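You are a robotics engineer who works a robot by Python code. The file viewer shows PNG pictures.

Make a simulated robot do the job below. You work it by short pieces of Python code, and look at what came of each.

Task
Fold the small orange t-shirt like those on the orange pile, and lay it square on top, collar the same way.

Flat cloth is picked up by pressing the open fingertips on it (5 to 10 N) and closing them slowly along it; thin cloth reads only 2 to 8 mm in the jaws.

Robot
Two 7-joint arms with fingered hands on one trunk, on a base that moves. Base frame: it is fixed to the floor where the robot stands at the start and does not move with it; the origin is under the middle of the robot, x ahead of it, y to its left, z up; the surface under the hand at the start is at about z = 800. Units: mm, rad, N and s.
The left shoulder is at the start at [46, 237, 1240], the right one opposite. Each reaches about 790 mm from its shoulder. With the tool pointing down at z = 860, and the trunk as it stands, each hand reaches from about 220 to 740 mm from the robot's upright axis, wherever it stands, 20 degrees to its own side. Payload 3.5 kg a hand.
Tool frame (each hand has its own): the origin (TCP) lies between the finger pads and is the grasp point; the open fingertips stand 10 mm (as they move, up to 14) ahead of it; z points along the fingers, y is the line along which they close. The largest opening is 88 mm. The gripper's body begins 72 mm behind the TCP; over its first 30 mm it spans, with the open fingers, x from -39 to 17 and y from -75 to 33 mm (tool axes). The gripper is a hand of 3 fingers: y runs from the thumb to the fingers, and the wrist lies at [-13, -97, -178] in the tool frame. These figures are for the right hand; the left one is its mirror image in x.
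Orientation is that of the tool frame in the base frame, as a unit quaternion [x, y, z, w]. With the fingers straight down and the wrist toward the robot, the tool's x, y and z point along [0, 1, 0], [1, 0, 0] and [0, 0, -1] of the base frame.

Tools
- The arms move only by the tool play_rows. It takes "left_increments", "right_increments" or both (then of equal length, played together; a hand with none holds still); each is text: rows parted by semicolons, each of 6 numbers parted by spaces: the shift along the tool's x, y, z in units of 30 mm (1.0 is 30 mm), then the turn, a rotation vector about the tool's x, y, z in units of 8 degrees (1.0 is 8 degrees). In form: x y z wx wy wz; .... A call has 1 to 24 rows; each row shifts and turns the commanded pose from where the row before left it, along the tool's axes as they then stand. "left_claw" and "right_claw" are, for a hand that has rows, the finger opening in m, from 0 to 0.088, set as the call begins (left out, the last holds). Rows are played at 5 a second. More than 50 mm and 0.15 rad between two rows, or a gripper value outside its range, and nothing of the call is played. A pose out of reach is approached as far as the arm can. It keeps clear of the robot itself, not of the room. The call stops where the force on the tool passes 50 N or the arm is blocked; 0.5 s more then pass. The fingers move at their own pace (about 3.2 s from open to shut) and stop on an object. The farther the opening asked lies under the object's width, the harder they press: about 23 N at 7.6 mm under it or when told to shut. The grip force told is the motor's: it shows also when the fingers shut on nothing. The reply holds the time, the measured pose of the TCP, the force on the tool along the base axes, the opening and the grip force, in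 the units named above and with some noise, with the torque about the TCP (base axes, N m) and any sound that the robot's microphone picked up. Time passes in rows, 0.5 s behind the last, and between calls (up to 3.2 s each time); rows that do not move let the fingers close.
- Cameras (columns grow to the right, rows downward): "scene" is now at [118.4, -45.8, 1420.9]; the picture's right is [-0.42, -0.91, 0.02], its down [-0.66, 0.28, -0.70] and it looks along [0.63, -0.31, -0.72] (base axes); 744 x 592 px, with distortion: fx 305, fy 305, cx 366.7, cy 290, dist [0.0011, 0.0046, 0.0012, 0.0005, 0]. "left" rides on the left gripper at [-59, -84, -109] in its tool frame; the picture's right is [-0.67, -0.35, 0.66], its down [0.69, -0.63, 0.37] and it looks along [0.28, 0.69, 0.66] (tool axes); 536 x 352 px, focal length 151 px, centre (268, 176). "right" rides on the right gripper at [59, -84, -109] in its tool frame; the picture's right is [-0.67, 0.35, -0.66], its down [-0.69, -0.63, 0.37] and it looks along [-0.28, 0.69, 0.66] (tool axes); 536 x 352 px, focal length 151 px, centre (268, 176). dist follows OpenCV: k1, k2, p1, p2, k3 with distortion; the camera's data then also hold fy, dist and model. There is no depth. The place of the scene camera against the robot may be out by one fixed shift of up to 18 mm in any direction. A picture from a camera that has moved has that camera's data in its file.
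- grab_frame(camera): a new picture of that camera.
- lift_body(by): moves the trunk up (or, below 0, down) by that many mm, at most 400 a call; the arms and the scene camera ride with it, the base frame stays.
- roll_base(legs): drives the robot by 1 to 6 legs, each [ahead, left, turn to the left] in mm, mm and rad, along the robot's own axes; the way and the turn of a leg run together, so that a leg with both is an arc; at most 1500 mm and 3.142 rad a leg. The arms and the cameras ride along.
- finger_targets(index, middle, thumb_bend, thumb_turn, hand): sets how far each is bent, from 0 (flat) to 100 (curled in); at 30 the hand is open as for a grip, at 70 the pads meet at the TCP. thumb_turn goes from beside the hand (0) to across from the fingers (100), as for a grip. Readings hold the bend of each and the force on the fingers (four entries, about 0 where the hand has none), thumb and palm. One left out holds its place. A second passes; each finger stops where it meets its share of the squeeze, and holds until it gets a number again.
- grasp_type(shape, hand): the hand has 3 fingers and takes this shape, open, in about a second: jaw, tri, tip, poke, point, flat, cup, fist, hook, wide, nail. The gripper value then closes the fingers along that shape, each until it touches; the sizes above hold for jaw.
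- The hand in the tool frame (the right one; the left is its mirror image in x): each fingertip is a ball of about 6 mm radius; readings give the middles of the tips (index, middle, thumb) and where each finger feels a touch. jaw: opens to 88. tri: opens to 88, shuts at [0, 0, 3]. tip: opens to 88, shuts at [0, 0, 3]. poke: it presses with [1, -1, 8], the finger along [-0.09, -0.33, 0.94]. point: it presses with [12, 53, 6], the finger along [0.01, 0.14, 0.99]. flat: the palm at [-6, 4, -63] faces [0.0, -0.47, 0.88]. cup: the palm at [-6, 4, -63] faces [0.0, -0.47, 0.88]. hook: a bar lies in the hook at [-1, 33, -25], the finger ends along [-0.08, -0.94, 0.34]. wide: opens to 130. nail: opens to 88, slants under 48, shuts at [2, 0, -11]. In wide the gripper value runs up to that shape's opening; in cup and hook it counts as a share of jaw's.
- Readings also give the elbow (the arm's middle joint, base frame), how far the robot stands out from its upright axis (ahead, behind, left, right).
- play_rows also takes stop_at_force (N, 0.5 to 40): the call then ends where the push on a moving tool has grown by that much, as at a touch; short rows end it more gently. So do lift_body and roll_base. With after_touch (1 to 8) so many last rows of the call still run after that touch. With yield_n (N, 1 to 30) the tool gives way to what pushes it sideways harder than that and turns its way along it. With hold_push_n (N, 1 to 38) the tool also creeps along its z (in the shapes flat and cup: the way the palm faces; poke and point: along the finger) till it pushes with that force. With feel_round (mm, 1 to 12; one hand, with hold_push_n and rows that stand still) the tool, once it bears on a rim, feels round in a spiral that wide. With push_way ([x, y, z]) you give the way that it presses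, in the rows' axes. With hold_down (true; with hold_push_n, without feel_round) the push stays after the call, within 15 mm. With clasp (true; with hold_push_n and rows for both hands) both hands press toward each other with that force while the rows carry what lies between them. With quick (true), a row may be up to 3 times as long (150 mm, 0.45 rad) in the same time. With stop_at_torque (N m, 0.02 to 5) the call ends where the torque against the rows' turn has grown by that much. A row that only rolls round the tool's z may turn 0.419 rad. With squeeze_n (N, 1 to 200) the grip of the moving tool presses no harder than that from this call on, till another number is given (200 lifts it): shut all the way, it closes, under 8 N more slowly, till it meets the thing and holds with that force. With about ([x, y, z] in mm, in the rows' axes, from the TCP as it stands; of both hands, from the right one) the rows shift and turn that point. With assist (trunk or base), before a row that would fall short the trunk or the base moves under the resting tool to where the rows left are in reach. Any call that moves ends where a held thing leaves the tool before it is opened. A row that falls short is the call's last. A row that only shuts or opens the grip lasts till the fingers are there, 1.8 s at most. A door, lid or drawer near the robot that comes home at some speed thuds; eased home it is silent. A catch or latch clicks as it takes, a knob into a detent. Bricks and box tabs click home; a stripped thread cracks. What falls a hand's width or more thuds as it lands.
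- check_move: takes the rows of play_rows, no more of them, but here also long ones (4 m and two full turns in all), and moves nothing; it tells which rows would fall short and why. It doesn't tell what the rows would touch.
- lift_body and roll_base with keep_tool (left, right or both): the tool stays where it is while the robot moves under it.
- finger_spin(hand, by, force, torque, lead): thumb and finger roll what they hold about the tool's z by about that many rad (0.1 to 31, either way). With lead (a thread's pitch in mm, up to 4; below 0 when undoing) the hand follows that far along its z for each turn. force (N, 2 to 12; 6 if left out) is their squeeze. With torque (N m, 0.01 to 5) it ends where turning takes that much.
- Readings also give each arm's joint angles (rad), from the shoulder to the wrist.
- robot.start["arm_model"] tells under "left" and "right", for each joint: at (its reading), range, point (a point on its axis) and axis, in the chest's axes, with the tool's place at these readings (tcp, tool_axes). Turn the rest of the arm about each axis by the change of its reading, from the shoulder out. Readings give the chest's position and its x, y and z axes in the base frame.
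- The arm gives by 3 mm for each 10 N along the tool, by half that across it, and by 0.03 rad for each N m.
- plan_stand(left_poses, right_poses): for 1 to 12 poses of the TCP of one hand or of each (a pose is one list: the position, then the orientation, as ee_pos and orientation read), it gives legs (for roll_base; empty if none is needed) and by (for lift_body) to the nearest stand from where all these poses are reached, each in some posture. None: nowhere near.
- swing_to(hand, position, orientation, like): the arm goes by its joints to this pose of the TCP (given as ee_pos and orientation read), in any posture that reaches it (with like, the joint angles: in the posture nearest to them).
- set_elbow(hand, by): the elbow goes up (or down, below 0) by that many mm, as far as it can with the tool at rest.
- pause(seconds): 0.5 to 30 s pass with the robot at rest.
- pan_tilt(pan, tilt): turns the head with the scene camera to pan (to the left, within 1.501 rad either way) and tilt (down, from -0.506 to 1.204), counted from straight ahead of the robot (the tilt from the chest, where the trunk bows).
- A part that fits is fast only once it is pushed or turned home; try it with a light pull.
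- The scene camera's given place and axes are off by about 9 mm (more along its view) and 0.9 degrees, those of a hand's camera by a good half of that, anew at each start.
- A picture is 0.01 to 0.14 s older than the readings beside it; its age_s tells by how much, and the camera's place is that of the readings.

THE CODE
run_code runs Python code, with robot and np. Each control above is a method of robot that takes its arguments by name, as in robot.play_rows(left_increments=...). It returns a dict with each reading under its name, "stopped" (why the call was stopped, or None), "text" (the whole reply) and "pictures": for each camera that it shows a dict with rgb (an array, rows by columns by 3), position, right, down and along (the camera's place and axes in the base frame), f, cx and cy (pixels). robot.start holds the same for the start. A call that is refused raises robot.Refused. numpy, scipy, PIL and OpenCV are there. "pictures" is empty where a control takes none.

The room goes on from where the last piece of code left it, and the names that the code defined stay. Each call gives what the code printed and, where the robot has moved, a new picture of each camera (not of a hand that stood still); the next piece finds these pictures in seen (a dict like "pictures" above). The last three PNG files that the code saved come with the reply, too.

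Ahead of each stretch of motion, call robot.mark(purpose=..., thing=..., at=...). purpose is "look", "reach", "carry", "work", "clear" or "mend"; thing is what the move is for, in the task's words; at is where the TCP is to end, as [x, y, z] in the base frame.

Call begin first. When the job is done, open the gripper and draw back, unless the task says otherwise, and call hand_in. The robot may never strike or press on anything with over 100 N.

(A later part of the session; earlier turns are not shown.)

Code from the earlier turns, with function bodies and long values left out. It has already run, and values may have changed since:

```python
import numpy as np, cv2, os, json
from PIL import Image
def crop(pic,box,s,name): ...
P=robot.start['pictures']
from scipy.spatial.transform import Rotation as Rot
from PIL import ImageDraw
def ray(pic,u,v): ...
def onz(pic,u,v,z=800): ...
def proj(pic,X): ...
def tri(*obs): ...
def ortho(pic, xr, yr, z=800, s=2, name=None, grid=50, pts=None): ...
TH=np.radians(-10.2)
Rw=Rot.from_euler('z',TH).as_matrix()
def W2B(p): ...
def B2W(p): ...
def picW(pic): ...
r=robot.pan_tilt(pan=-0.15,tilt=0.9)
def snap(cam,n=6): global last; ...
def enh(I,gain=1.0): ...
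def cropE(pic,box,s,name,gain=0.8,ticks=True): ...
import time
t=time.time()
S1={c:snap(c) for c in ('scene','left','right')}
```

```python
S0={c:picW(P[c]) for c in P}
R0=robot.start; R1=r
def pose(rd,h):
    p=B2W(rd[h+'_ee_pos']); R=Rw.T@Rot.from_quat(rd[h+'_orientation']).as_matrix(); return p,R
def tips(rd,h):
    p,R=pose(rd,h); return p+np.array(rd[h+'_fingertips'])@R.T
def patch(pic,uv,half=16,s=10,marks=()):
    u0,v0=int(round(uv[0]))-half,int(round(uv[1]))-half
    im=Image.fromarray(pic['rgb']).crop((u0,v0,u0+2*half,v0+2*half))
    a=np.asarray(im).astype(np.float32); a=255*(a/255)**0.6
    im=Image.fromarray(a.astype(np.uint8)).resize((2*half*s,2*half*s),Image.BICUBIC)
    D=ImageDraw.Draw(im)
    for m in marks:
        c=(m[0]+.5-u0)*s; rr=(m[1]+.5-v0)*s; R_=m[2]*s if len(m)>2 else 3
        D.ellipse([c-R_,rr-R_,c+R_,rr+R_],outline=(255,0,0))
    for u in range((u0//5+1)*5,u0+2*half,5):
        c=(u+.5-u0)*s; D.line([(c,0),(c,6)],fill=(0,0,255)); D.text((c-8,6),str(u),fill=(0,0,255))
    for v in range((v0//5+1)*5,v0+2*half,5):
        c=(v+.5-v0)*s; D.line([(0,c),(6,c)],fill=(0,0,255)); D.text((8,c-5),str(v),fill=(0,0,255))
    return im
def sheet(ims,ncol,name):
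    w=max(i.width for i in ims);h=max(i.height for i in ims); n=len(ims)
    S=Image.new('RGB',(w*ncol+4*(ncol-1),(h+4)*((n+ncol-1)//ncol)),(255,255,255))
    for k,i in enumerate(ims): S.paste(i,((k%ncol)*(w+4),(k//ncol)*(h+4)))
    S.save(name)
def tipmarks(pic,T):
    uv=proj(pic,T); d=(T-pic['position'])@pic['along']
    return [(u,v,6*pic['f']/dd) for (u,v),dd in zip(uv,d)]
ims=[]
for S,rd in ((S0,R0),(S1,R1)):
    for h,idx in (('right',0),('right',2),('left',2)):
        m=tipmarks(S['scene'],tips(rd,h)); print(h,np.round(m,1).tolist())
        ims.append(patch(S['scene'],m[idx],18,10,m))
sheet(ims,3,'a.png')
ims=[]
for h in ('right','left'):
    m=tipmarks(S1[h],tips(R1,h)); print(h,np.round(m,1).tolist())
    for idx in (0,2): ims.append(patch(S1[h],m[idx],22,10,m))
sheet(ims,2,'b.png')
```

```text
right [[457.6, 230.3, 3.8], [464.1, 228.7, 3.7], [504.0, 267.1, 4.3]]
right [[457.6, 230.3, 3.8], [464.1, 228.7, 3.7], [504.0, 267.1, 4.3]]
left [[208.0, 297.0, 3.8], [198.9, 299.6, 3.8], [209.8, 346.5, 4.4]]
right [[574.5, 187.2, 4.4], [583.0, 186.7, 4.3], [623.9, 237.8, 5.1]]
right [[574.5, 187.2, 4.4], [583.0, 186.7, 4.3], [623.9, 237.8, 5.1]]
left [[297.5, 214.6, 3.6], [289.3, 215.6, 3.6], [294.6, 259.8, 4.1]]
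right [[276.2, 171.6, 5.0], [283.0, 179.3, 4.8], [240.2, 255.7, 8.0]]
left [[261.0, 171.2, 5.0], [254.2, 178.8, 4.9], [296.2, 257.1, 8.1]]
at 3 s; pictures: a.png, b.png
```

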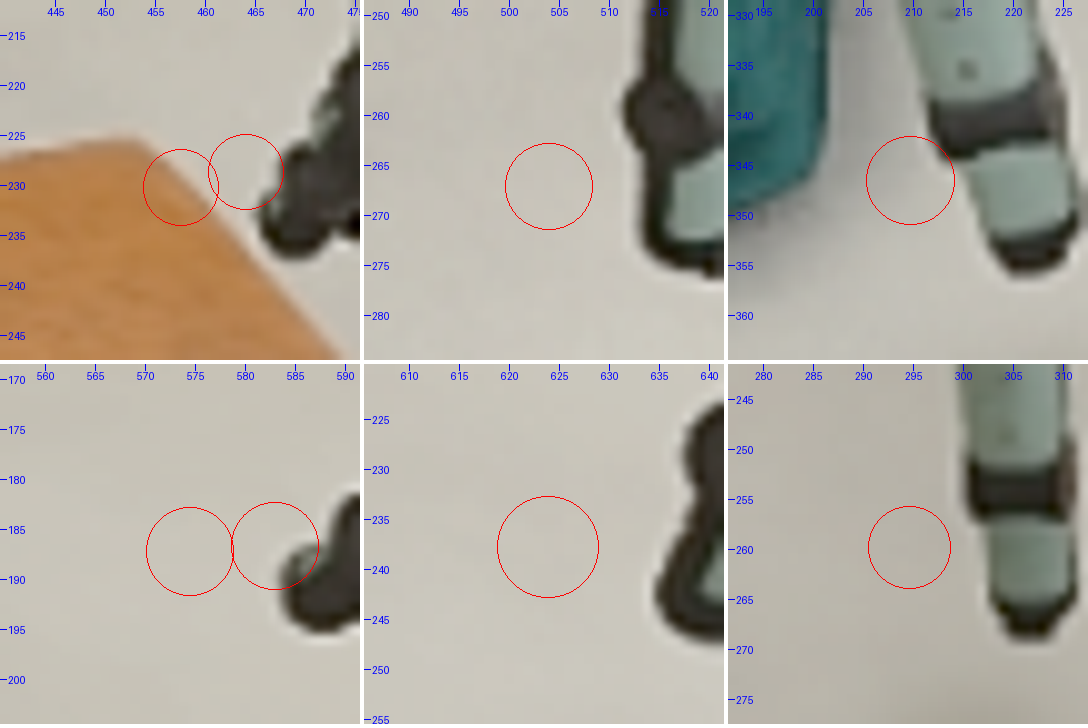

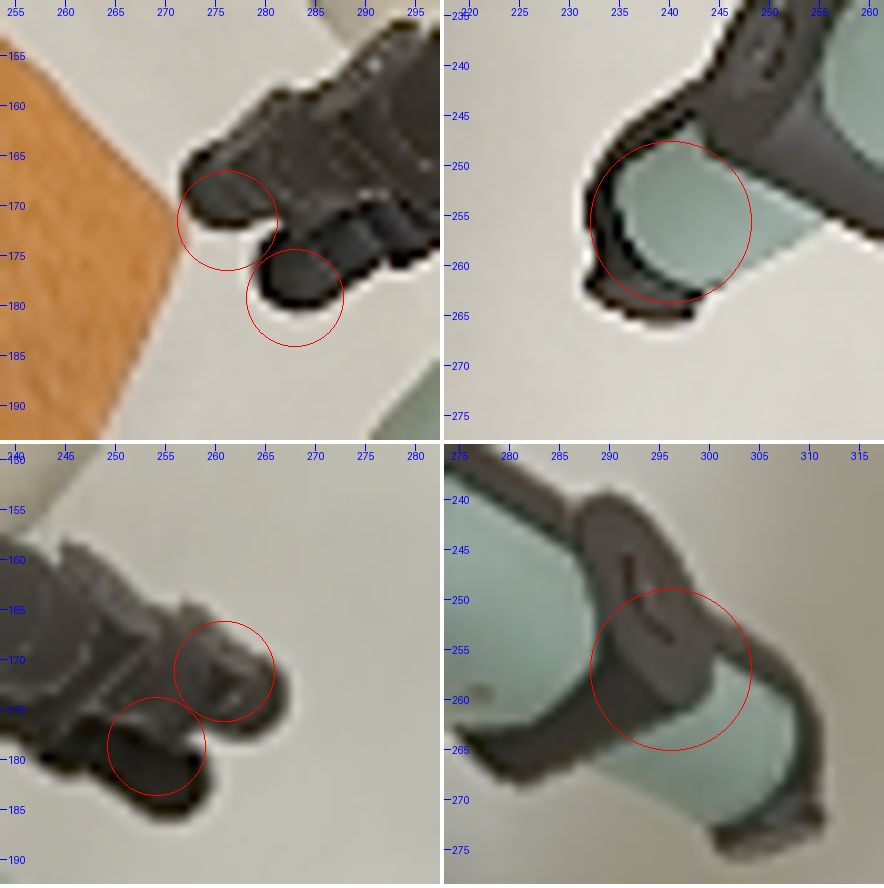

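```python
from scipy.optimize import least_squares
from scipy.ndimage import map_coordinates
CAL={c:np.zeros(6) for c in ('scene','left','right')}
def corr(pic,c):
    M=np.stack([pic['right'],pic['down'],pic['along']],1)
    U,_,Vt=np.linalg.svd(M); M=U@Vt
    q=dict(pic); q['position']=pic['position']+M@c[:3]
    M2=M@Rot.from_rotvec(c[3:]).as_matrix()
    q['right'],q['down'],q['along']=M2.T
    return q
def edgepts(pic,p0,p1,n=12,w=4):
    g=pic['rgb'].astype(float)[...,2]; p0=np.array(p0,float);p1=np.array(p1,float)
    d=(p1-p0)/np.linalg.norm(p1-p0); nn=np.array([-d[1],d[0]]); out=[]
    ts=np.arange(-w,w+.01,.25)
    for s in np.linspace(0,1,n):
        c=p0+(p1-p0)*s
        pr=np.mean([map_coordinates(g,((c+k*d)[None]+ts[:,None]*nn)[:,::-1].T,order=3) for k in (-2,-1,0,1,2)],0)
        gr=np.abs(np.gradient(pr)); i=np.argmax(gr); out.append(c+ts[i]*nn)
    return np.array(out)
z=lambda c,r_,o,s:(o[0]+c/s-.5,o[1]+r_/s-.5)
s1=lambda c,r_:(S1['scene'],'scene',z(c,r_,(335,190),6)); l1=lambda c,r_:(S1['left'],'left',z(c,r_,(325,0),5)); r1=lambda c,r_:(S1['right'],'right',z(c,r_,(75,80),6))
s0=lambda c,r_:(S0['scene'],'scene',z(c,r_,(300,200),6)); l0=lambda c,r_:(S0['left'],'left',z(c,r_,(330,0),6)); r0=lambda c,r_:(S0['right'],'right',z(c,r_,(170,100),7))
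FE={'A':[s1(255,815),l1(460,1053),r1(100,345),s0(338,738),l0(525,690),r0(145,375)],
    'B':[s1(163,781),l1(333,1066),r1(76,260),s0(255,720),l0(388,728),r0(130,298)],
    'D':[s1(605,208),l1(285,347),r1(933,372),s0(603,255)],
    'E':[s1(675,362),l1(503,387),r1(848,462),s0(668,370)],
    'G':[s1(1010,93),r1(1185,560),s0(918,157)],
    'H':[s1(558,495),l1(488,572),r1(683,445),s0(578,478),l0(682,210),r0(520,490)],
    'I':[s1(490,410),l1(383,555),r1(678,340),s0(515,402),l0(572,172),r0(540,400)]}
TIP=[(S0['scene'],'scene',(469,233.5),tips(R0,'right')[0],.7),(S0['scene'],'scene',(518,271),tips(R0,'right')[2],1.2),(S0['scene'],'scene',(222,351.5),tips(R0,'left')[2],1.2),
 (S1['scene'],'scene',(588,190.8),tips(R1,'right')[0],.7),(S1['scene'],'scene',(640.5,242),tips(R1,'right')[2],1.2),(S1['scene'],'scene',(307,264.3),tips(R1,'left')[2],1.2),
 (S1['right'],'right',(276.3,167.8),tips(R1,'right')[0],.7),(S1['right'],'right',(283.7,176),tips(R1,'right')[1],.7),(S1['right'],'right',(239.5,257.5),tips(R1,'right')[2],2.5),
 (S1['left'],'left',(262.8,173.3),tips(R1,'left')[0],.7),(S1['left'],'left',(255.3,181.5),tips(R1,'left')[1],.7),(S1['left'],'left',(303.5,266),tips(R1,'left')[2],2.5)]
# table edges (0 front, 1 back)
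ED=[(S1['scene'],'scene',0,edgepts(S1['scene'],(40,451),(735,344))),(S1['scene'],'scene',1,edgepts(S1['scene'],(325,180),(585,157))),
    (S1['right'],'right',0,edgepts(S1['right'],(10,198),(270,345))),(S1['right'],'right',1,edgepts(S1['right'],(160,8),(275,138))),
    (S1['left'],'left',1,edgepts(S1['left'],(370,6),(250,147))),(S1['left'],'left',0,edgepts(S1['left'],(480,349),(530,333),4)),
    (S0['left'],'left',0,edgepts(S0['left'],(320,250),(530,156))),(S0['left'],'left',1,edgepts(S0['left'],(350,10),(230,142))),
    (S0['right'],'right',0,edgepts(S0['right'],(10,45),(290,335))),(S0['right'],'right',1,edgepts(S0['right'],(195,10),(285,140)))]
ims=[]
for pic,c,k,pts in ED:
    I=Image.fromarray(pic['rgb']).resize((pic['rgb'].shape[1],pic['rgb'].shape[0]));D=ImageDraw.Draw(I)
    for u,v in pts: D.ellipse([u-2,v-2,u+2,v+2],outline=(255,0,0))
    ims.append(I.resize((536,352)) if c=='scene' else I)
sheet(ims,3,'a.png')
names=list(FE)
def unpack(x): return {'scene':x[0:6],'left':x[6:12],'right':x[12:18]},x[18:22],x[22:].reshape(-1,3)
def resid(x,show=False):
    C,T,X=unpack(x); out=[]
    for c,(sp,sr) in {'scene':(9,.012),'left':(4,.008),'right':(4,.008)}.items(): out+=list(C[c][:3]/sp)+list(C[c][3:]/sr)
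    for n,Xi in zip(names,X):
        e=[proj(corr(pic,C[c]),Xi)-np.array(uv) for pic,c,uv in FE[n]]
        if show: print(n,Xi.round(1),np.round(e,1).tolist())
        out+=list(np.ravel(e)/.8)
    for pic,c,uv,Xi,sg in TIP:
        e=proj(corr(pic,C[c]),Xi)-np.array(uv); out+=list(e/sg)
        if show: print('tip',c,e.round(1))
    for pic,c,k,pts in ED:
        q=corr(pic,C[c]); Wp=np.array([onz(q,u,v,T[0]) for u,v in pts]); Wp[:,0]=T[2+k]+T[1]*Wp[:,1]
        uv=proj(q,Wp); d=uv[-1]-uv[0]; d/=np.linalg.norm(d); e=(uv-pts)@np.array([-d[1],d[0]]); out+=list(e/1.5)
        if show: print('edge',c,k,e.round(1))
    out.append((T[0]-800)/10)
    return np.array(out)
x0=np.r_[np.zeros(18),800,0,450,1150,np.ravel([tri(*[(p,*uv) for p,c,uv in FE[n]])[0] for n in names])]
sol=least_squares(resid,x0,loss='soft_l1',x_scale=np.r_[np.tile([1,1,1,.002,.002,.002],3),1,.002,1,1,np.ones(3*len(names))])
resid(sol.x,True); CAL,T,X=unpack(sol.x); print(CAL,T)
```

```text
A [ 612.5 -115.3  803.8] [[-0.2, -0.2], [1.0, 0.3], [1.2, -0.4], [-0.1, 0.5], [-0.2, 0.1], [-0.0, -0.7]]
B [631.1 -83.4 803.8] [[-0.1, 0.1], [0.2, 0.5], [0.4, -0.6], [0.2, 0.2], [-0.1, -0.0], [0.2, 0.1]]
D [ 888.  -323.4  829.5] [[0.0, -0.6], [0.8, 0.7], [0.5, -0.1], [-0.4, -0.1]]
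E [ 791.6 -327.2  825. ] [[-0.2, 0.2], [-0.0, -0.3], [0.1, 0.0], [-0.2, 0.2]]
G [ 937.  -537.7  828.6] [[-0.3, -0.1], [0.1, -0.5], [0.9, 0.3]]
H [ 740.  -264.3  810.8] [[-0.2, -0.3], [0.0, 0.1], [0.2, -0.5], [0.0, -0.0], [0.4, 0.4], [0.3, 0.2]]
I [ 751.5 -233.3  854.5] [[0.3, 0.2], [0.0, 0.1], [-0.4, 0.0], [0.2, 0.4], [-1.2, -0.6], [0.4, 0.5]]
tip scene [0.1 0.7]
tip scene [-0.7  0.2]
tip scene [ 0.3 -1.1]
tip scene [0.3 0.1]
tip scene [ 0.1 -0.3]
tip scene [-0.4 -0.5]
tip right [-0.1  0.4]
tip right [-0.6 -0. ]
tip right [ 0.8 -5.4]
tip left [-0.3  0.1]
tip left [ 0.1 -0.3]
tip left [-1.7 -0.1]
edge scene 0 [ 1.4 -2.9 -2.3 -2.1  1.7  1.9  2.4  2.1 -1.5 -1.  -1.1 -0.6]
edge scene 1 [ 0.1  0.1  0.1  0.1  0.1 -0.1 -0.1 -0.4 -0.4 -0.2 -0.4 -0.2]
edge right 0 [ 0.4  0.6  0.6  0.7  0.9  0.9  1.2  1.2  0.7  0.2 -0.3 -1.5]
edge right 1 [-0.3 -0.2 -0.2 -0.2 -0.1 -0.1  0.2  0.2  0.3  0.3  0.3  0.4]
edge left 1 [0. 0. 0. 0. 0. 0. 0. 0. 0. 0. 0. 0.]
edge left 0 [-0.4 -0.2 -0.  -0.1]
edge left 0 [-0.5 -0.5 -0.4  2.3 -0.4 -0.3 -0.3 -0.2 -0.4 -0.4 -0.3 -0.3]
edge left 1 [-0.3 -0.3 -0.1 -0.1 -0.1 -0.2 -0.2 -0.2  0.   0.   0.  -0. ]
edge right 0 [ 1.4  1.4  1.7 -1.9 -1.6 -1.4 -1.2 -0.9  2.  -0.5 -0.3  0.2]
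edge right 1 [-0.4 -0.3 -0.2 -0.1  0.   0.1  0.   0.1  0.2  0.4  0.5  0.3]
{'scene': array([-1.24899218e+01, -7.45389525e-01,  8.16605692e-01,  1.15611260e-02,
       -1.06578583e-02, -8.43745793e-04]), 'left': array([-2.73447790e+00, -3.84742412e+00,  6.57709056e+00, -6.74258828e-03,
        3.84027669e-03,  7.31839537e-03]), 'right': array([-4.17377924e-01,  2.86703703e+00,  1.80079263e+00, -6.00201960e-03,
        2.74316455e-03,  5.00389648e-03])} [ 7.86116205e+02 -1.12644417e-03  4.59659090e+02  1.19488896e+03]
at 3 s; pictures: a.png
```

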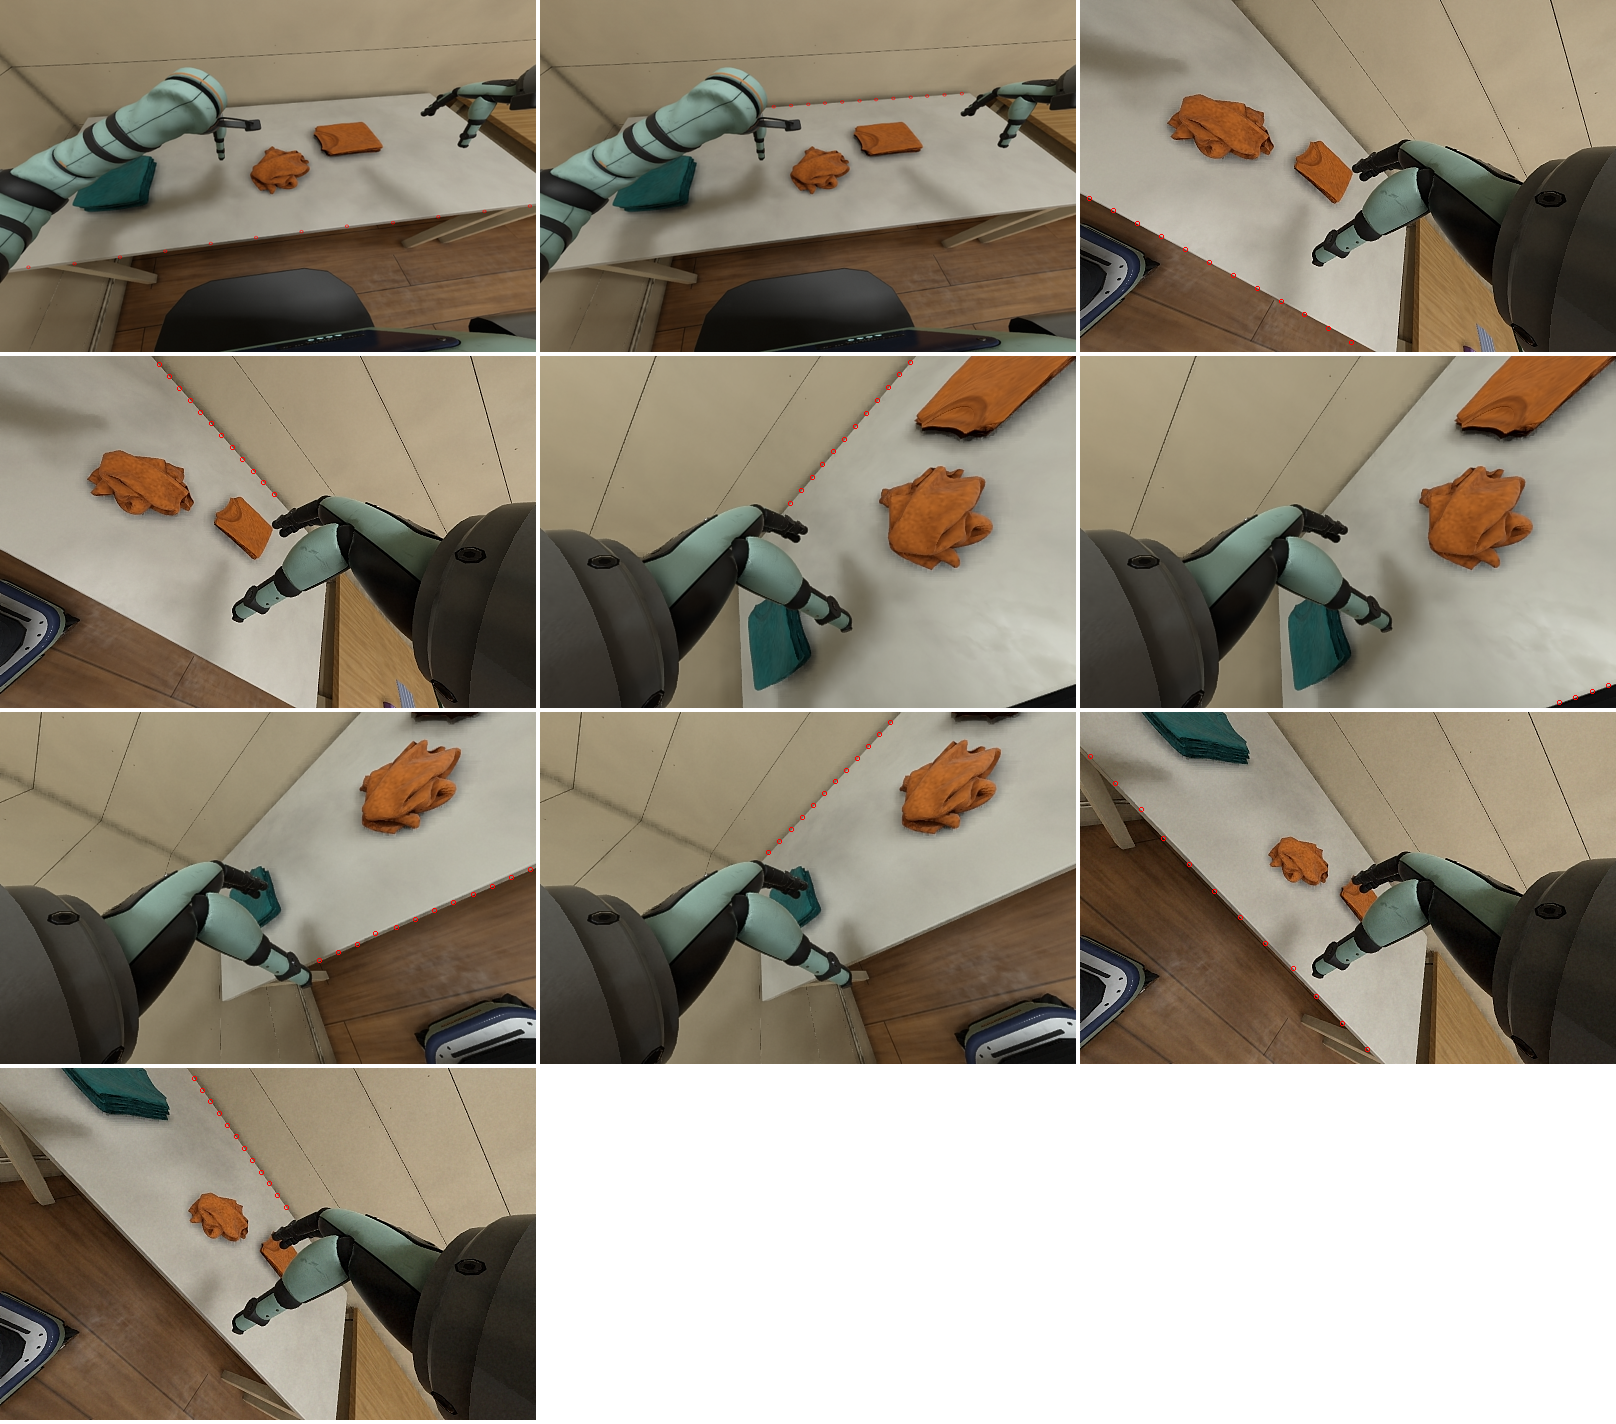

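```python
ED=[e for e in ED if e[2]==1]
sol=least_squares(lambda x:np.r_[resid(x),(x[18]-800)/3,(x[20]-450)/50],sol.x,loss='soft_l1',x_scale=np.r_[np.tile([1,1,1,.002,.002,.002],3),1,.002,1,1,np.ones(3*len(names))])
resid(sol.x,True); CAL,T,X=unpack(sol.x); print(CAL,T)
def look(cam,n=5):
    q=snap(cam,n); c=corr(q,CAL[cam]); c['raw']=q; return c
V={c:corr(S1[c],CAL[c]) for c in S1}
V0={c:corr(S0[c],CAL[c]) for c in S0}
A=[enh(ortho(V[c],(590,850),(-300,-40),850,3,None,50),.6) for c in ('scene','left','right')]+[enh(ortho(V0['left'],(590,850),(-300,-40),850,3,None,50),.6)]
sheet(A,2,'a.png')
A=[enh(ortho(V[c],(720,970),(-570,-290),828,2.5,None,50),.6) for c in ('scene','left','right')]+[enh(ortho(V0['scene'],(720,970),(-570,-290),828,2.5,None,50),.6)]
sheet(A,2,'b.png')
ortho(V['scene'],(400,1200),(-800,550),800,1,'c.png',100)
```

```text
A [ 613.3 -116.1  804.2] [[-0.1, -0.4], [0.6, -0.1], [0.3, -0.1], [-0.1, 0.4], [-0.3, 0.1], [-0.2, -0.4]]
B [632.4 -84.4 803.5] [[0.1, -0.1], [-0.1, -0.1], [-0.2, -0.2], [0.2, 0.2], [-0.1, -0.0], [0.1, 0.4]]
D [ 887.9 -324.1  830.7] [[0.0, -0.8], [1.0, 0.8], [0.4, -0.0], [-0.5, -0.1]]
E [ 791.7 -327.9  826. ] [[-0.2, 0.1], [-0.0, -0.3], [0.0, 0.2], [-0.3, 0.1]]
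G [ 932.1 -535.6  833.4] [[-0.3, -0.0], [0.1, -0.5], [0.8, 0.2]]
H [ 740.3 -265.   811.9] [[-0.1, -0.4], [-0.0, 0.0], [-0.1, -0.4], [-0.1, -0.1], [0.5, 0.5], [0.4, 0.4]]
I [ 751.6 -234.1  855.5] [[0.4, 0.0], [0.0, 0.1], [-0.8, 0.1], [0.1, 0.3], [-1.1, -0.4], [0.5, 0.6]]
tip scene [0.1 0.8]
tip scene [-0.6  0.2]
tip scene [ 0.1 -0.6]
tip scene [0.2 0.1]
tip scene [ 0.1 -0.4]
tip scene [-0.4 -0.3]
tip right [0.1 0.3]
tip right [-0.3 -0. ]
tip right [ 0.4 -3.1]
tip left [-0.2  0.2]
tip left [ 0.2 -0.3]
tip left [-2.3 -1. ]
edge scene 1 [ 0.2  0.2  0.2  0.2  0.2 -0.1 -0.1 -0.3 -0.3 -0.1 -0.4 -0.2]
edge right 1 [0.  0.  0.  0.  0.  0.  0.3 0.2 0.2 0.2 0.2 0.2]
edge left 1 [-0.1 -0.1 -0.1 -0.1 -0.1 -0.1 -0.1 -0.1 -0.1 -0.1 -0.1 -0.1]
edge left 1 [ 0.  -0.   0.2  0.2  0.1  0.1  0.1  0.   0.3  0.2  0.2  0.2]
edge right 1 [-0.4 -0.3 -0.3 -0.2 -0.1 -0.  -0.2 -0.1 -0.   0.   0.1 -0.1]
{'scene': array([-1.38198935e+01, -3.70189083e-01,  1.31861145e+00,  1.29756078e-02,
       -8.12972404e-03,  2.99795937e-04]), 'left': array([-2.39600565e+00, -3.61890516e+00,  5.23308062e+00, -4.76070156e-03,
        1.74517110e-03,  6.12382066e-03]), 'right': array([-5.40299705e-01,  3.02717668e+00,  4.87763757e+00, -4.71497186e-03,
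        3.14552205e-03,  7.88603564e-03])} [ 7.99650635e+02 -1.72684700e-03  4.50000000e+02  1.17580353e+03]
at 3 s; pictures: a.png, b.png, c.png
```

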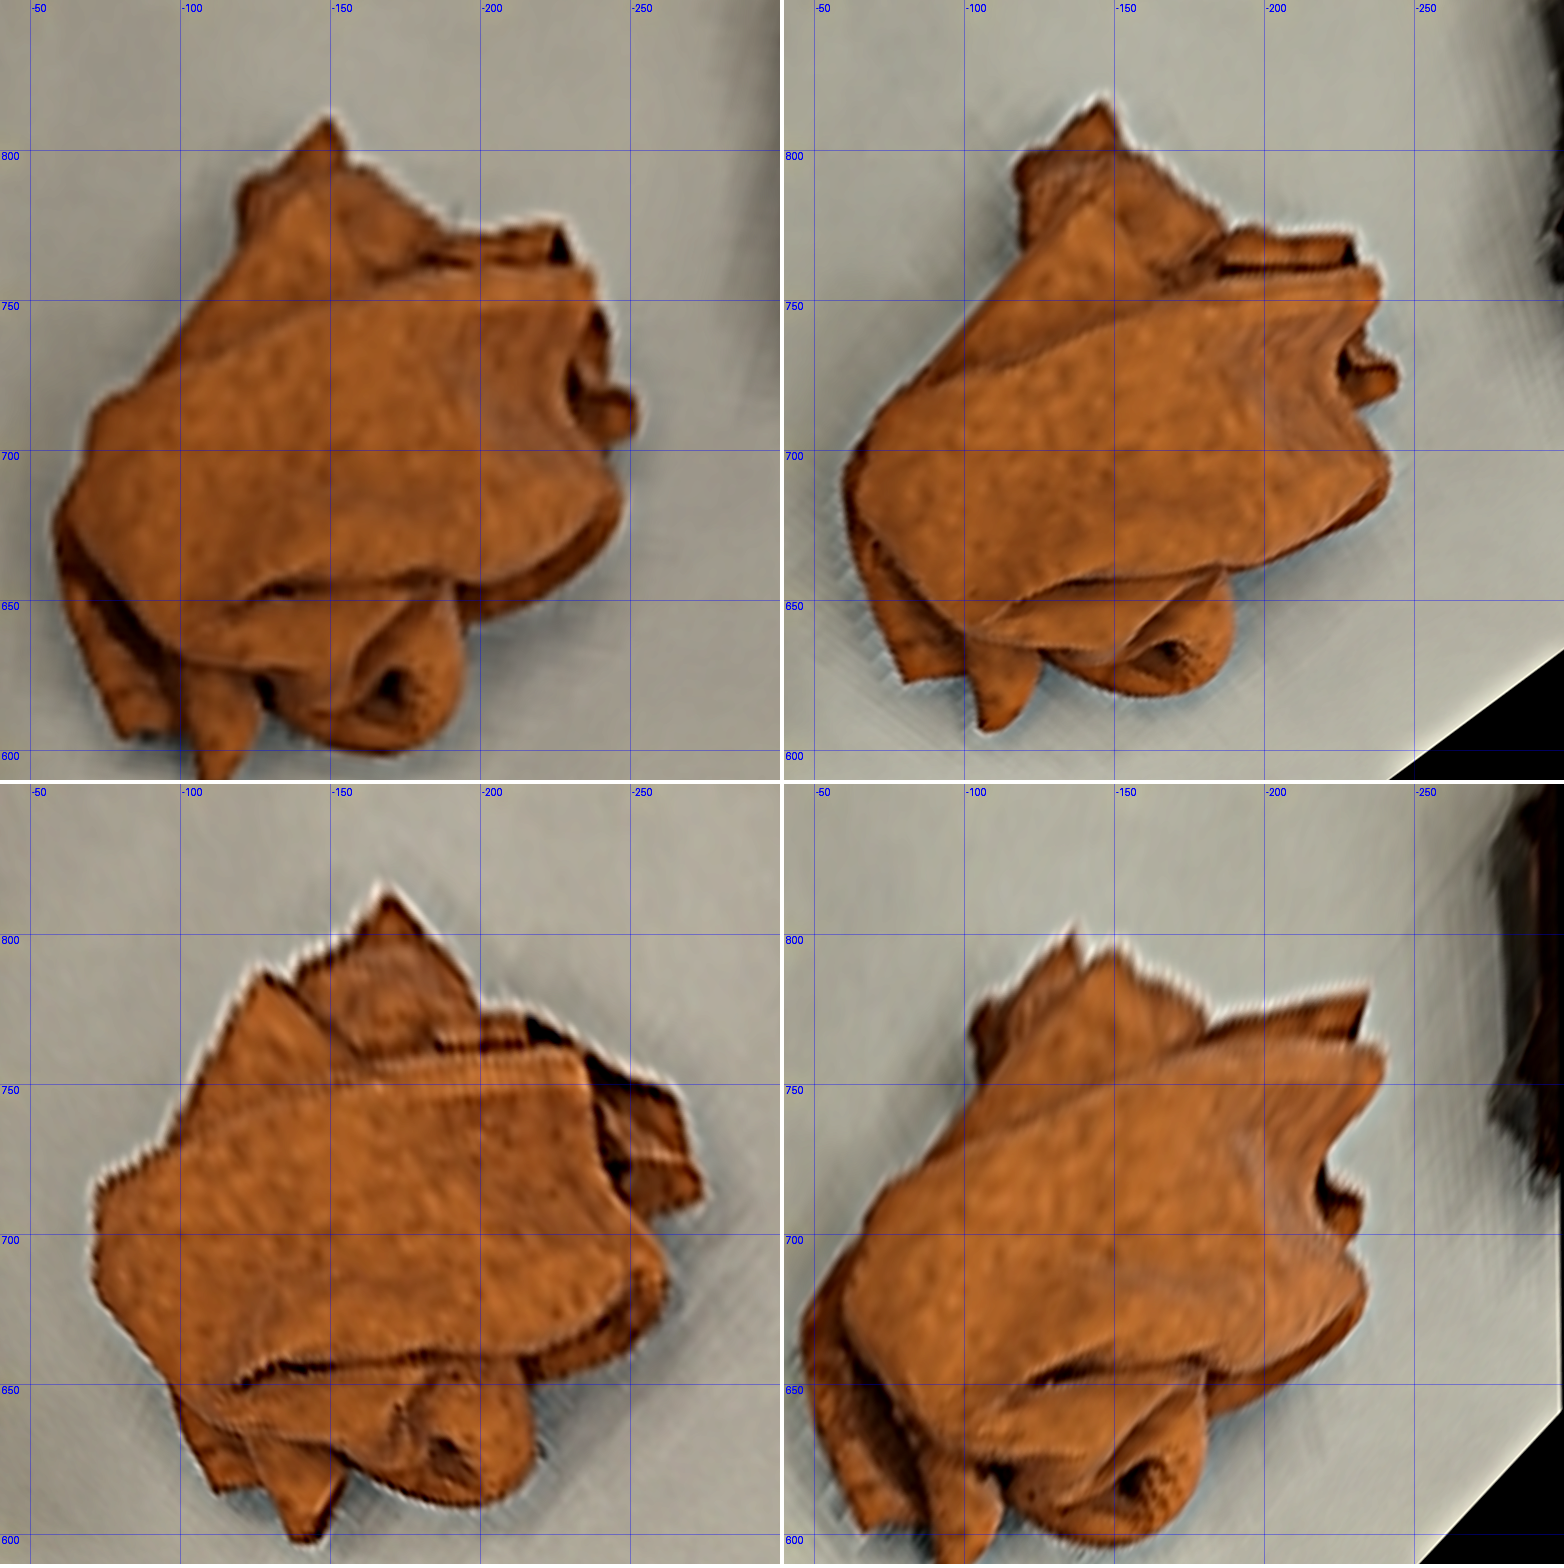

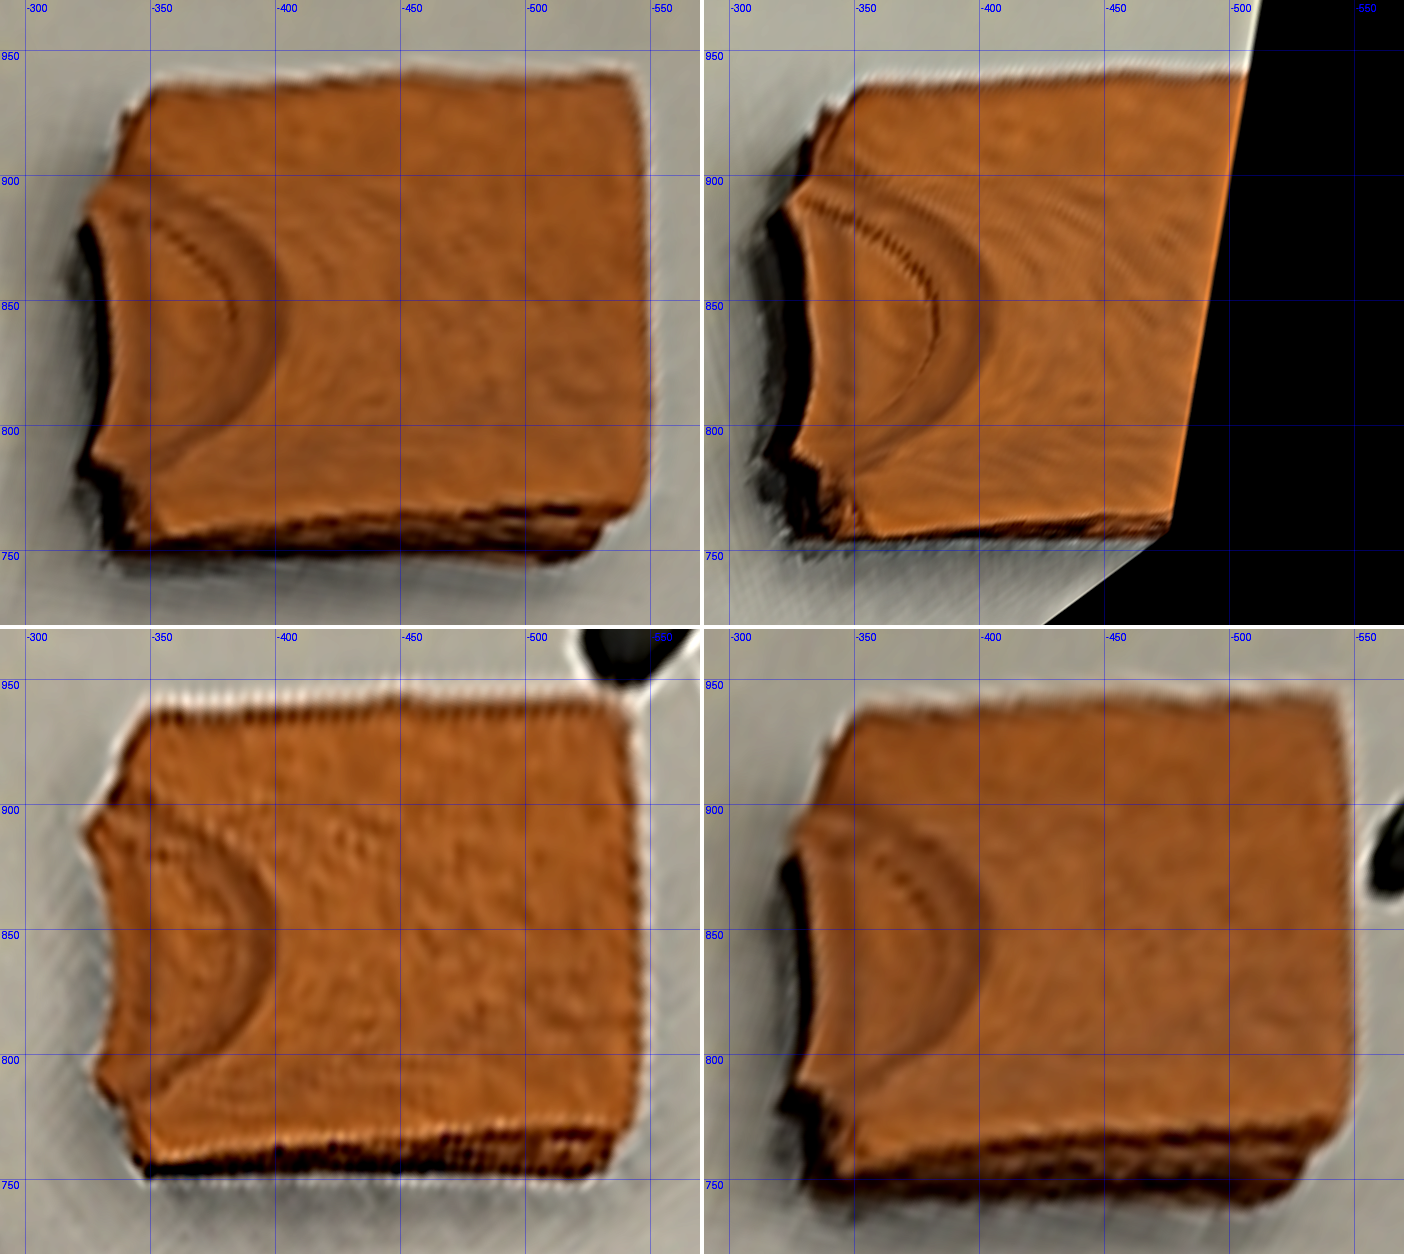

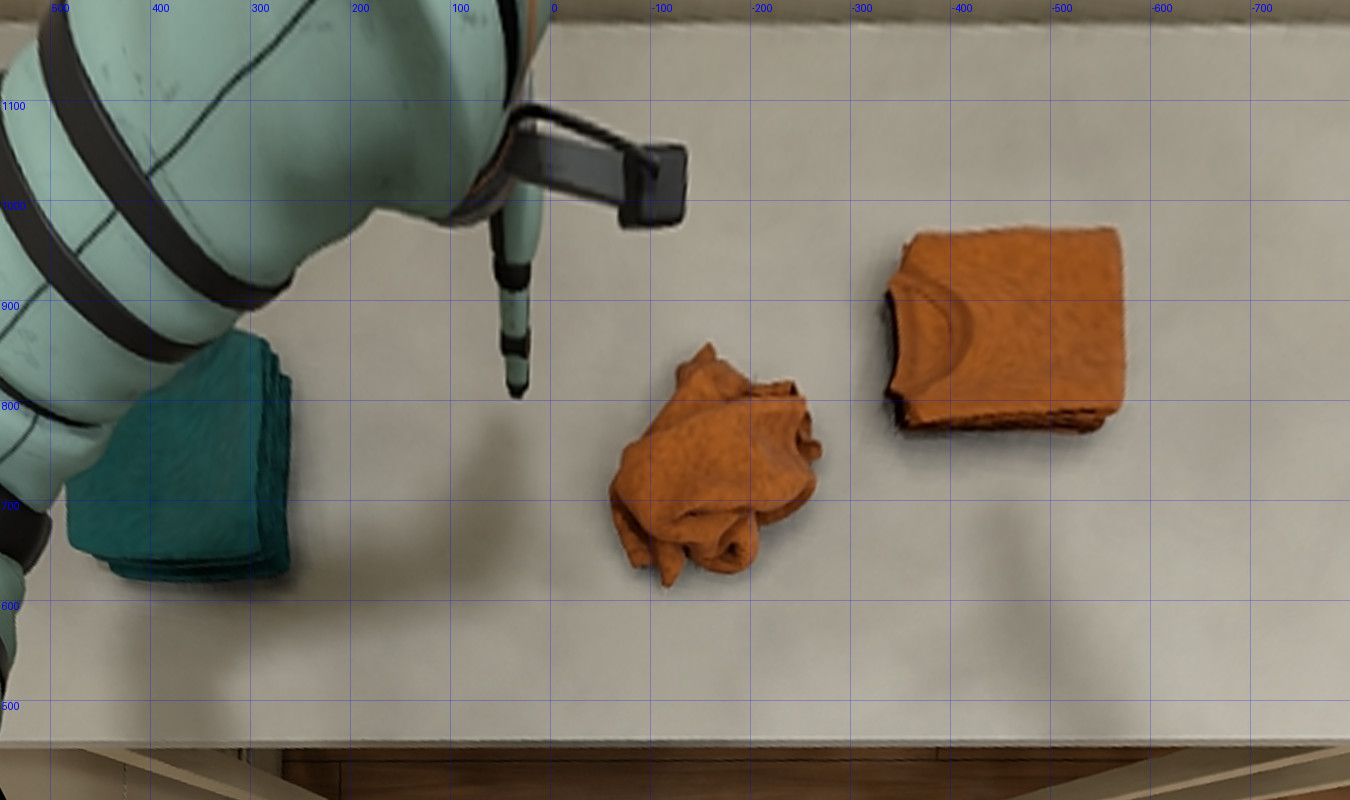

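```python
def cloth(pic,box,s,name=None,lo=None,hi=None):
    im=Image.fromarray(pic['rgb']).crop(box)
    im=im.resize((int(im.width*s),int(im.height*s)),Image.LANCZOS)
    a=np.asarray(im).astype(float); m=(a[...,0]>a[...,2]*2)
    g=a[...,0]; lo=np.percentile(g[m],3) if lo is None else lo; hi=np.percentile(g[m],99.7) if hi is None else hi
    o=np.clip((g-lo)/(hi-lo),0,1)**1.3*255
    out=np.stack([o,o*.85,o*.7],-1); out[~m]=a[~m]*np.array([.5,.6,.9])
    im=Image.fromarray(out.astype(np.uint8)); D=ImageDraw.Draw(im); st=20 if s>=3 else 50
    for u in range((box[0]//st+1)*st,box[2],st):
        c=(u+.5-box[0])*s; D.line([(c,0),(c,8)],fill=(255,255,0)); D.text((c+2,8),str(u),fill=(255,255,0))
    for v in range((box[1]//st+1)*st,box[3],st):
        c=(v+.5-box[1])*s; D.line([(0,c),(8,c)],fill=(255,255,0)); D.text((10,c-5),str(v),fill=(255,255,0))
    if name: im.save(name)
    return im
cloth(V['left'],(330,100,460,220),8,'a.png')
cloth(V['right'],(80,85,200,165),9,'b.png')
cloth(V['scene'],(340,240,435,330),10,'c.png')
```

```text
at 3 s; pictures: a.png, b.png, c.png
```

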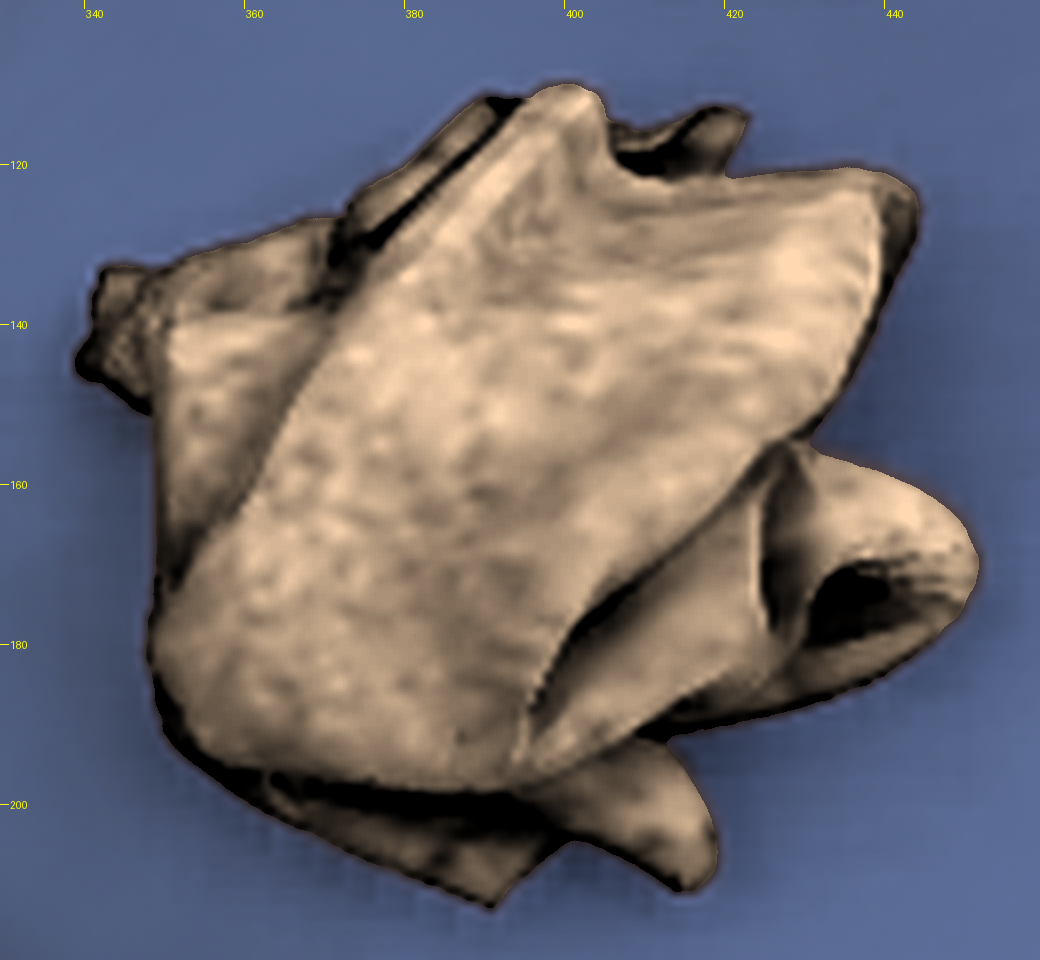

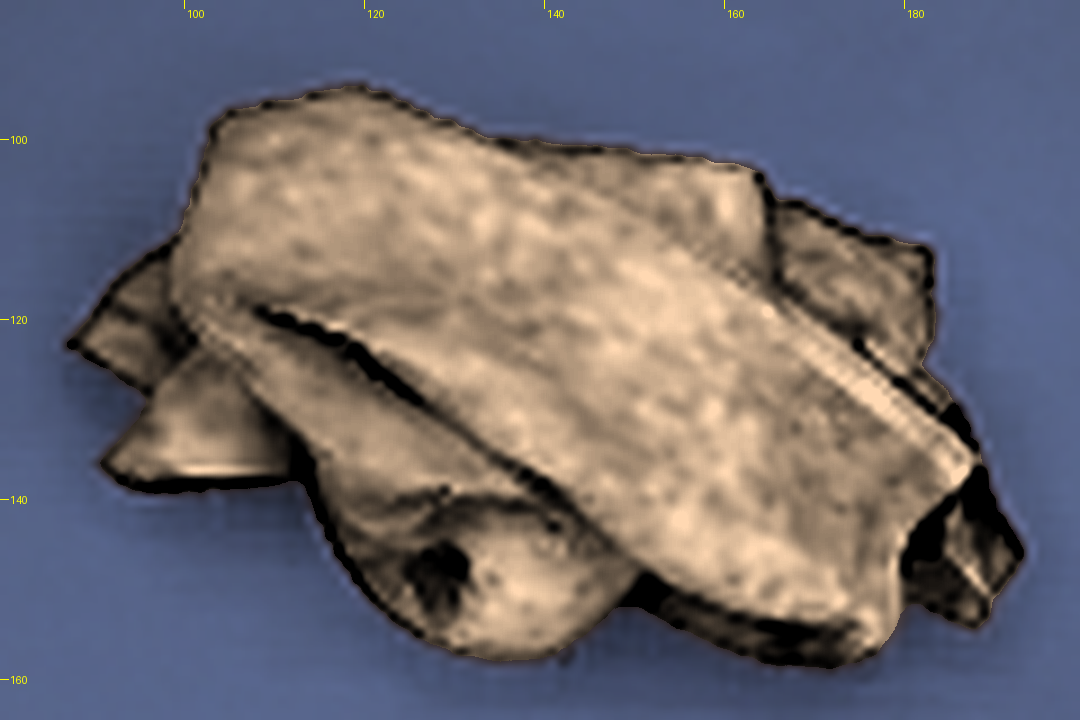

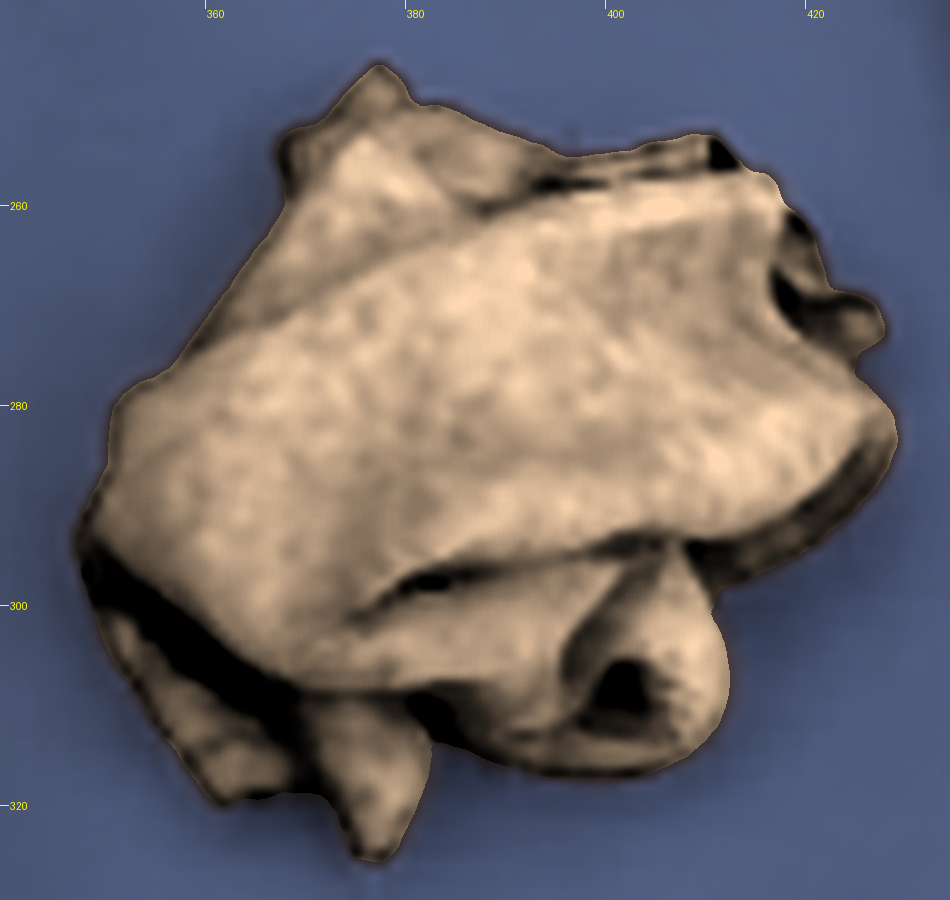

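```python
from scipy.spatial.transform import Slerp
from scipy.interpolate import PchipInterpolator, CubicSpline
RNOM=np.array([[0,1,0],[1,0,0],[0,0,-1.]]).T
def ori(yaw=0,pitch=0,roll=0):
    # yaw about vertical (deg, left +), pitch: fingers lean toward tool +y, roll: fingers lean toward tool +x
    return Rot.from_euler('z',yaw,degrees=True).as_matrix()@RNOM@Rot.from_euler('x',-pitch,degrees=True).as_matrix()@Rot.from_euler('y',roll,degrees=True).as_matrix()
cur=r
def upd(x):
    global cur; cur=x; return x
def st(x=None):
    x=cur if x is None else x
    print('t',x['time_s'],'stopped',x['stopped'])
    for h in ('left','right'):
        p,R=pose(x,h)
        print(' ',h,p.round(1),'y',R[:,1].round(2),'z',R[:,2].round(2),'F',B2W(x[h+'_wrist_force']).round(1),'open',x[h+'_opening'],'grip',x[h+'_finger_force'],'ff',x[h+'_finger forces'],'q',np.round(x[h+'_joint angles'],2).tolist(),'elb',B2W(x[h+'_elbow']).round())
    ex=[l for l in x['text'].split('\n') if not any(l.startswith(k) for k in ('time_s','left_','right_','trunk travel','robot x','stands out','chest','head pan'))]
    if ex: print('  ',ex)
def plan(wp,step=40,rstep=0.12,n=None,ease=True,start=None):
    # wp: {hand:[(p,R),...]} equal counts; smooth path through the waypoints, shared timing
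    H=list(wp); K=len(wp[H[0]]); P_={};R_={}
    for h in H:
        p0,Rr=pose(cur,h) if start is None else start[h]; ps=[p0];Rs=[Rr]
        for p,R in wp[h]:
            ps.append(ps[-1] if p is None else np.array(p,float)); Rs.append(Rs[-1] if R is None else R)
        P_[h]=np.array(ps);R_[h]=Rot.from_matrix(Rs)
    seg=np.array([max(max(np.linalg.norm(P_[h][i+1]-P_[h][i])/step,(R_[h][i].inv()*R_[h][i+1]).magnitude()/rstep) for h in H) for i in range(K)])+1e-3
    s=np.r_[0,np.cumsum(seg)]
    N=n or max(1,int(np.ceil(s[-1]+(1.0 if ease else 0))))
    while True:
        w=np.ones(N)
        if ease and N>=3: w[0]=w[-1]=0.5
        t=np.clip(np.r_[0,np.cumsum(w)]/w.sum()*s[-1],0,s[-1]); out={};ok=True
        for h in H:
            pp=PchipInterpolator(s,P_[h])(t) if K>1 else P_[h][0]+np.outer(t/s[-1],P_[h][1]-P_[h][0])
            RR=Slerp(s,R_[h])(t); rows=[]
            for i in range(N):
                d=RR[i].inv().apply(pp[i+1]-pp[i]); wv=(RR[i].inv()*RR[i+1]).as_rotvec()
                if np.linalg.norm(d)>49.5 or np.linalg.norm(wv)>0.149: ok=False
                rows.append(np.r_[d/30,np.degrees(wv)/8])
            out[h]=np.array(rows)
        if ok: return out
        N+=1
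def txt(rows): return '; '.join(' '.join('%.4f'%v for v in r_) for r_ in rows)
def chk(pl):
    n=len(next(iter(pl.values())))
    if n>24:
        # merge rows pairwise for the check
        k=int(np.ceil(n/24)); p2={}
        for h,rows in pl.items():
            o=[]
            for i in range(0,n,k):
                p=np.zeros(3);R=Rot.identity()
                for r_ in rows[i:i+k]:
                    p=p+R.apply(r_[:3]);R=R*Rot.from_rotvec(np.radians(r_[3:]*8))
                o.append(np.r_[p,np.degrees(R.as_rotvec())/8])
            p2[h]=np.array(o)
        pl=p2
    x=robot.check_move(**{h+'_increments':txt(v) for h,v in pl.items()}); print(n,'rows:',x['text']); return x
def play(pl,claw=None,show=True,**kw):
    n=len(next(iter(pl.values()))); k=int(np.ceil(n/24)); m=int(np.ceil(n/k))
    for i in range(0,n,m):
        a={h+'_increments':txt(v[i:i+m]) for h,v in pl.items()}
        if claw and i==0: a.update({h+'_claw':c/1000 for h,c in claw.items()})
        x=upd(robot.play_rows(**a,**kw))
        if x['stopped']: break
    if show: st(x)
    return x
def mark(purpose,at,thing="small orange t-shirt"): robot.mark(purpose=purpose,thing=thing,at=[float(v) for v in W2B(at).round()])
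st()
pl=plan({'right':[([735,-235,930],ori(0))]}); x=chk(pl); print(x.keys())
pl=plan({'right':[([735,-235,930],ori(0)),([745,-220,835],ori(0)),([700,-150,1100],ori(20,20)),([680,-100,1370],ori(40,55))]}); chk(pl)
```

```text
t 3.2 stopped None
  left [ 6.3700e+02 -5.0000e-01  1.0648e+03] y [ 1. -0. -0.] z [-0. -0. -1.] F [0.4 0.3 0.2] open 87.7 grip 0.1 ff [0.1, 0.0, 0.0, 0.1, 0.1, 0.1] q [1.11, 0.51, -0.79, 1.98, 1.51, -2.4, 2.12] elb [ 486.  269. 1125.]
  right [ 542.8 -399.1 1146.6] y [ 1. -0. -0.] z [-0.  0. -1.] F [1.  1.  0.3] open 87.7 grip 0.0 ff [0.1, 0.0, 0.0, 0.0, 0.0, 0.0] q [0.38, 2.33, -0.36, 2.32, 1.86, -0.69, 0.97] elb [ 195. -507. 1433.]
10 rows: every row is in reach
right fingertips at the last pose, as now bent (base frame): [[730.0, -365.0, 929.0], [729.0, -379.0, 928.0], [632.0, -352.0, 930.0]]
dict_keys(['stopped', 'text', 'every row is in reach', 'right fingertips at the last pose, as now bent (base frame)', 'pictures'])
28 rows: every row is in reach
right fingertips at the last pose, as now bent (base frame): [[674.0, -199.0, 1411.0], [682.0, -210.0, 1411.0], [626.0, -232.0, 1330.0]]
at 3 s; pictures: scene
```

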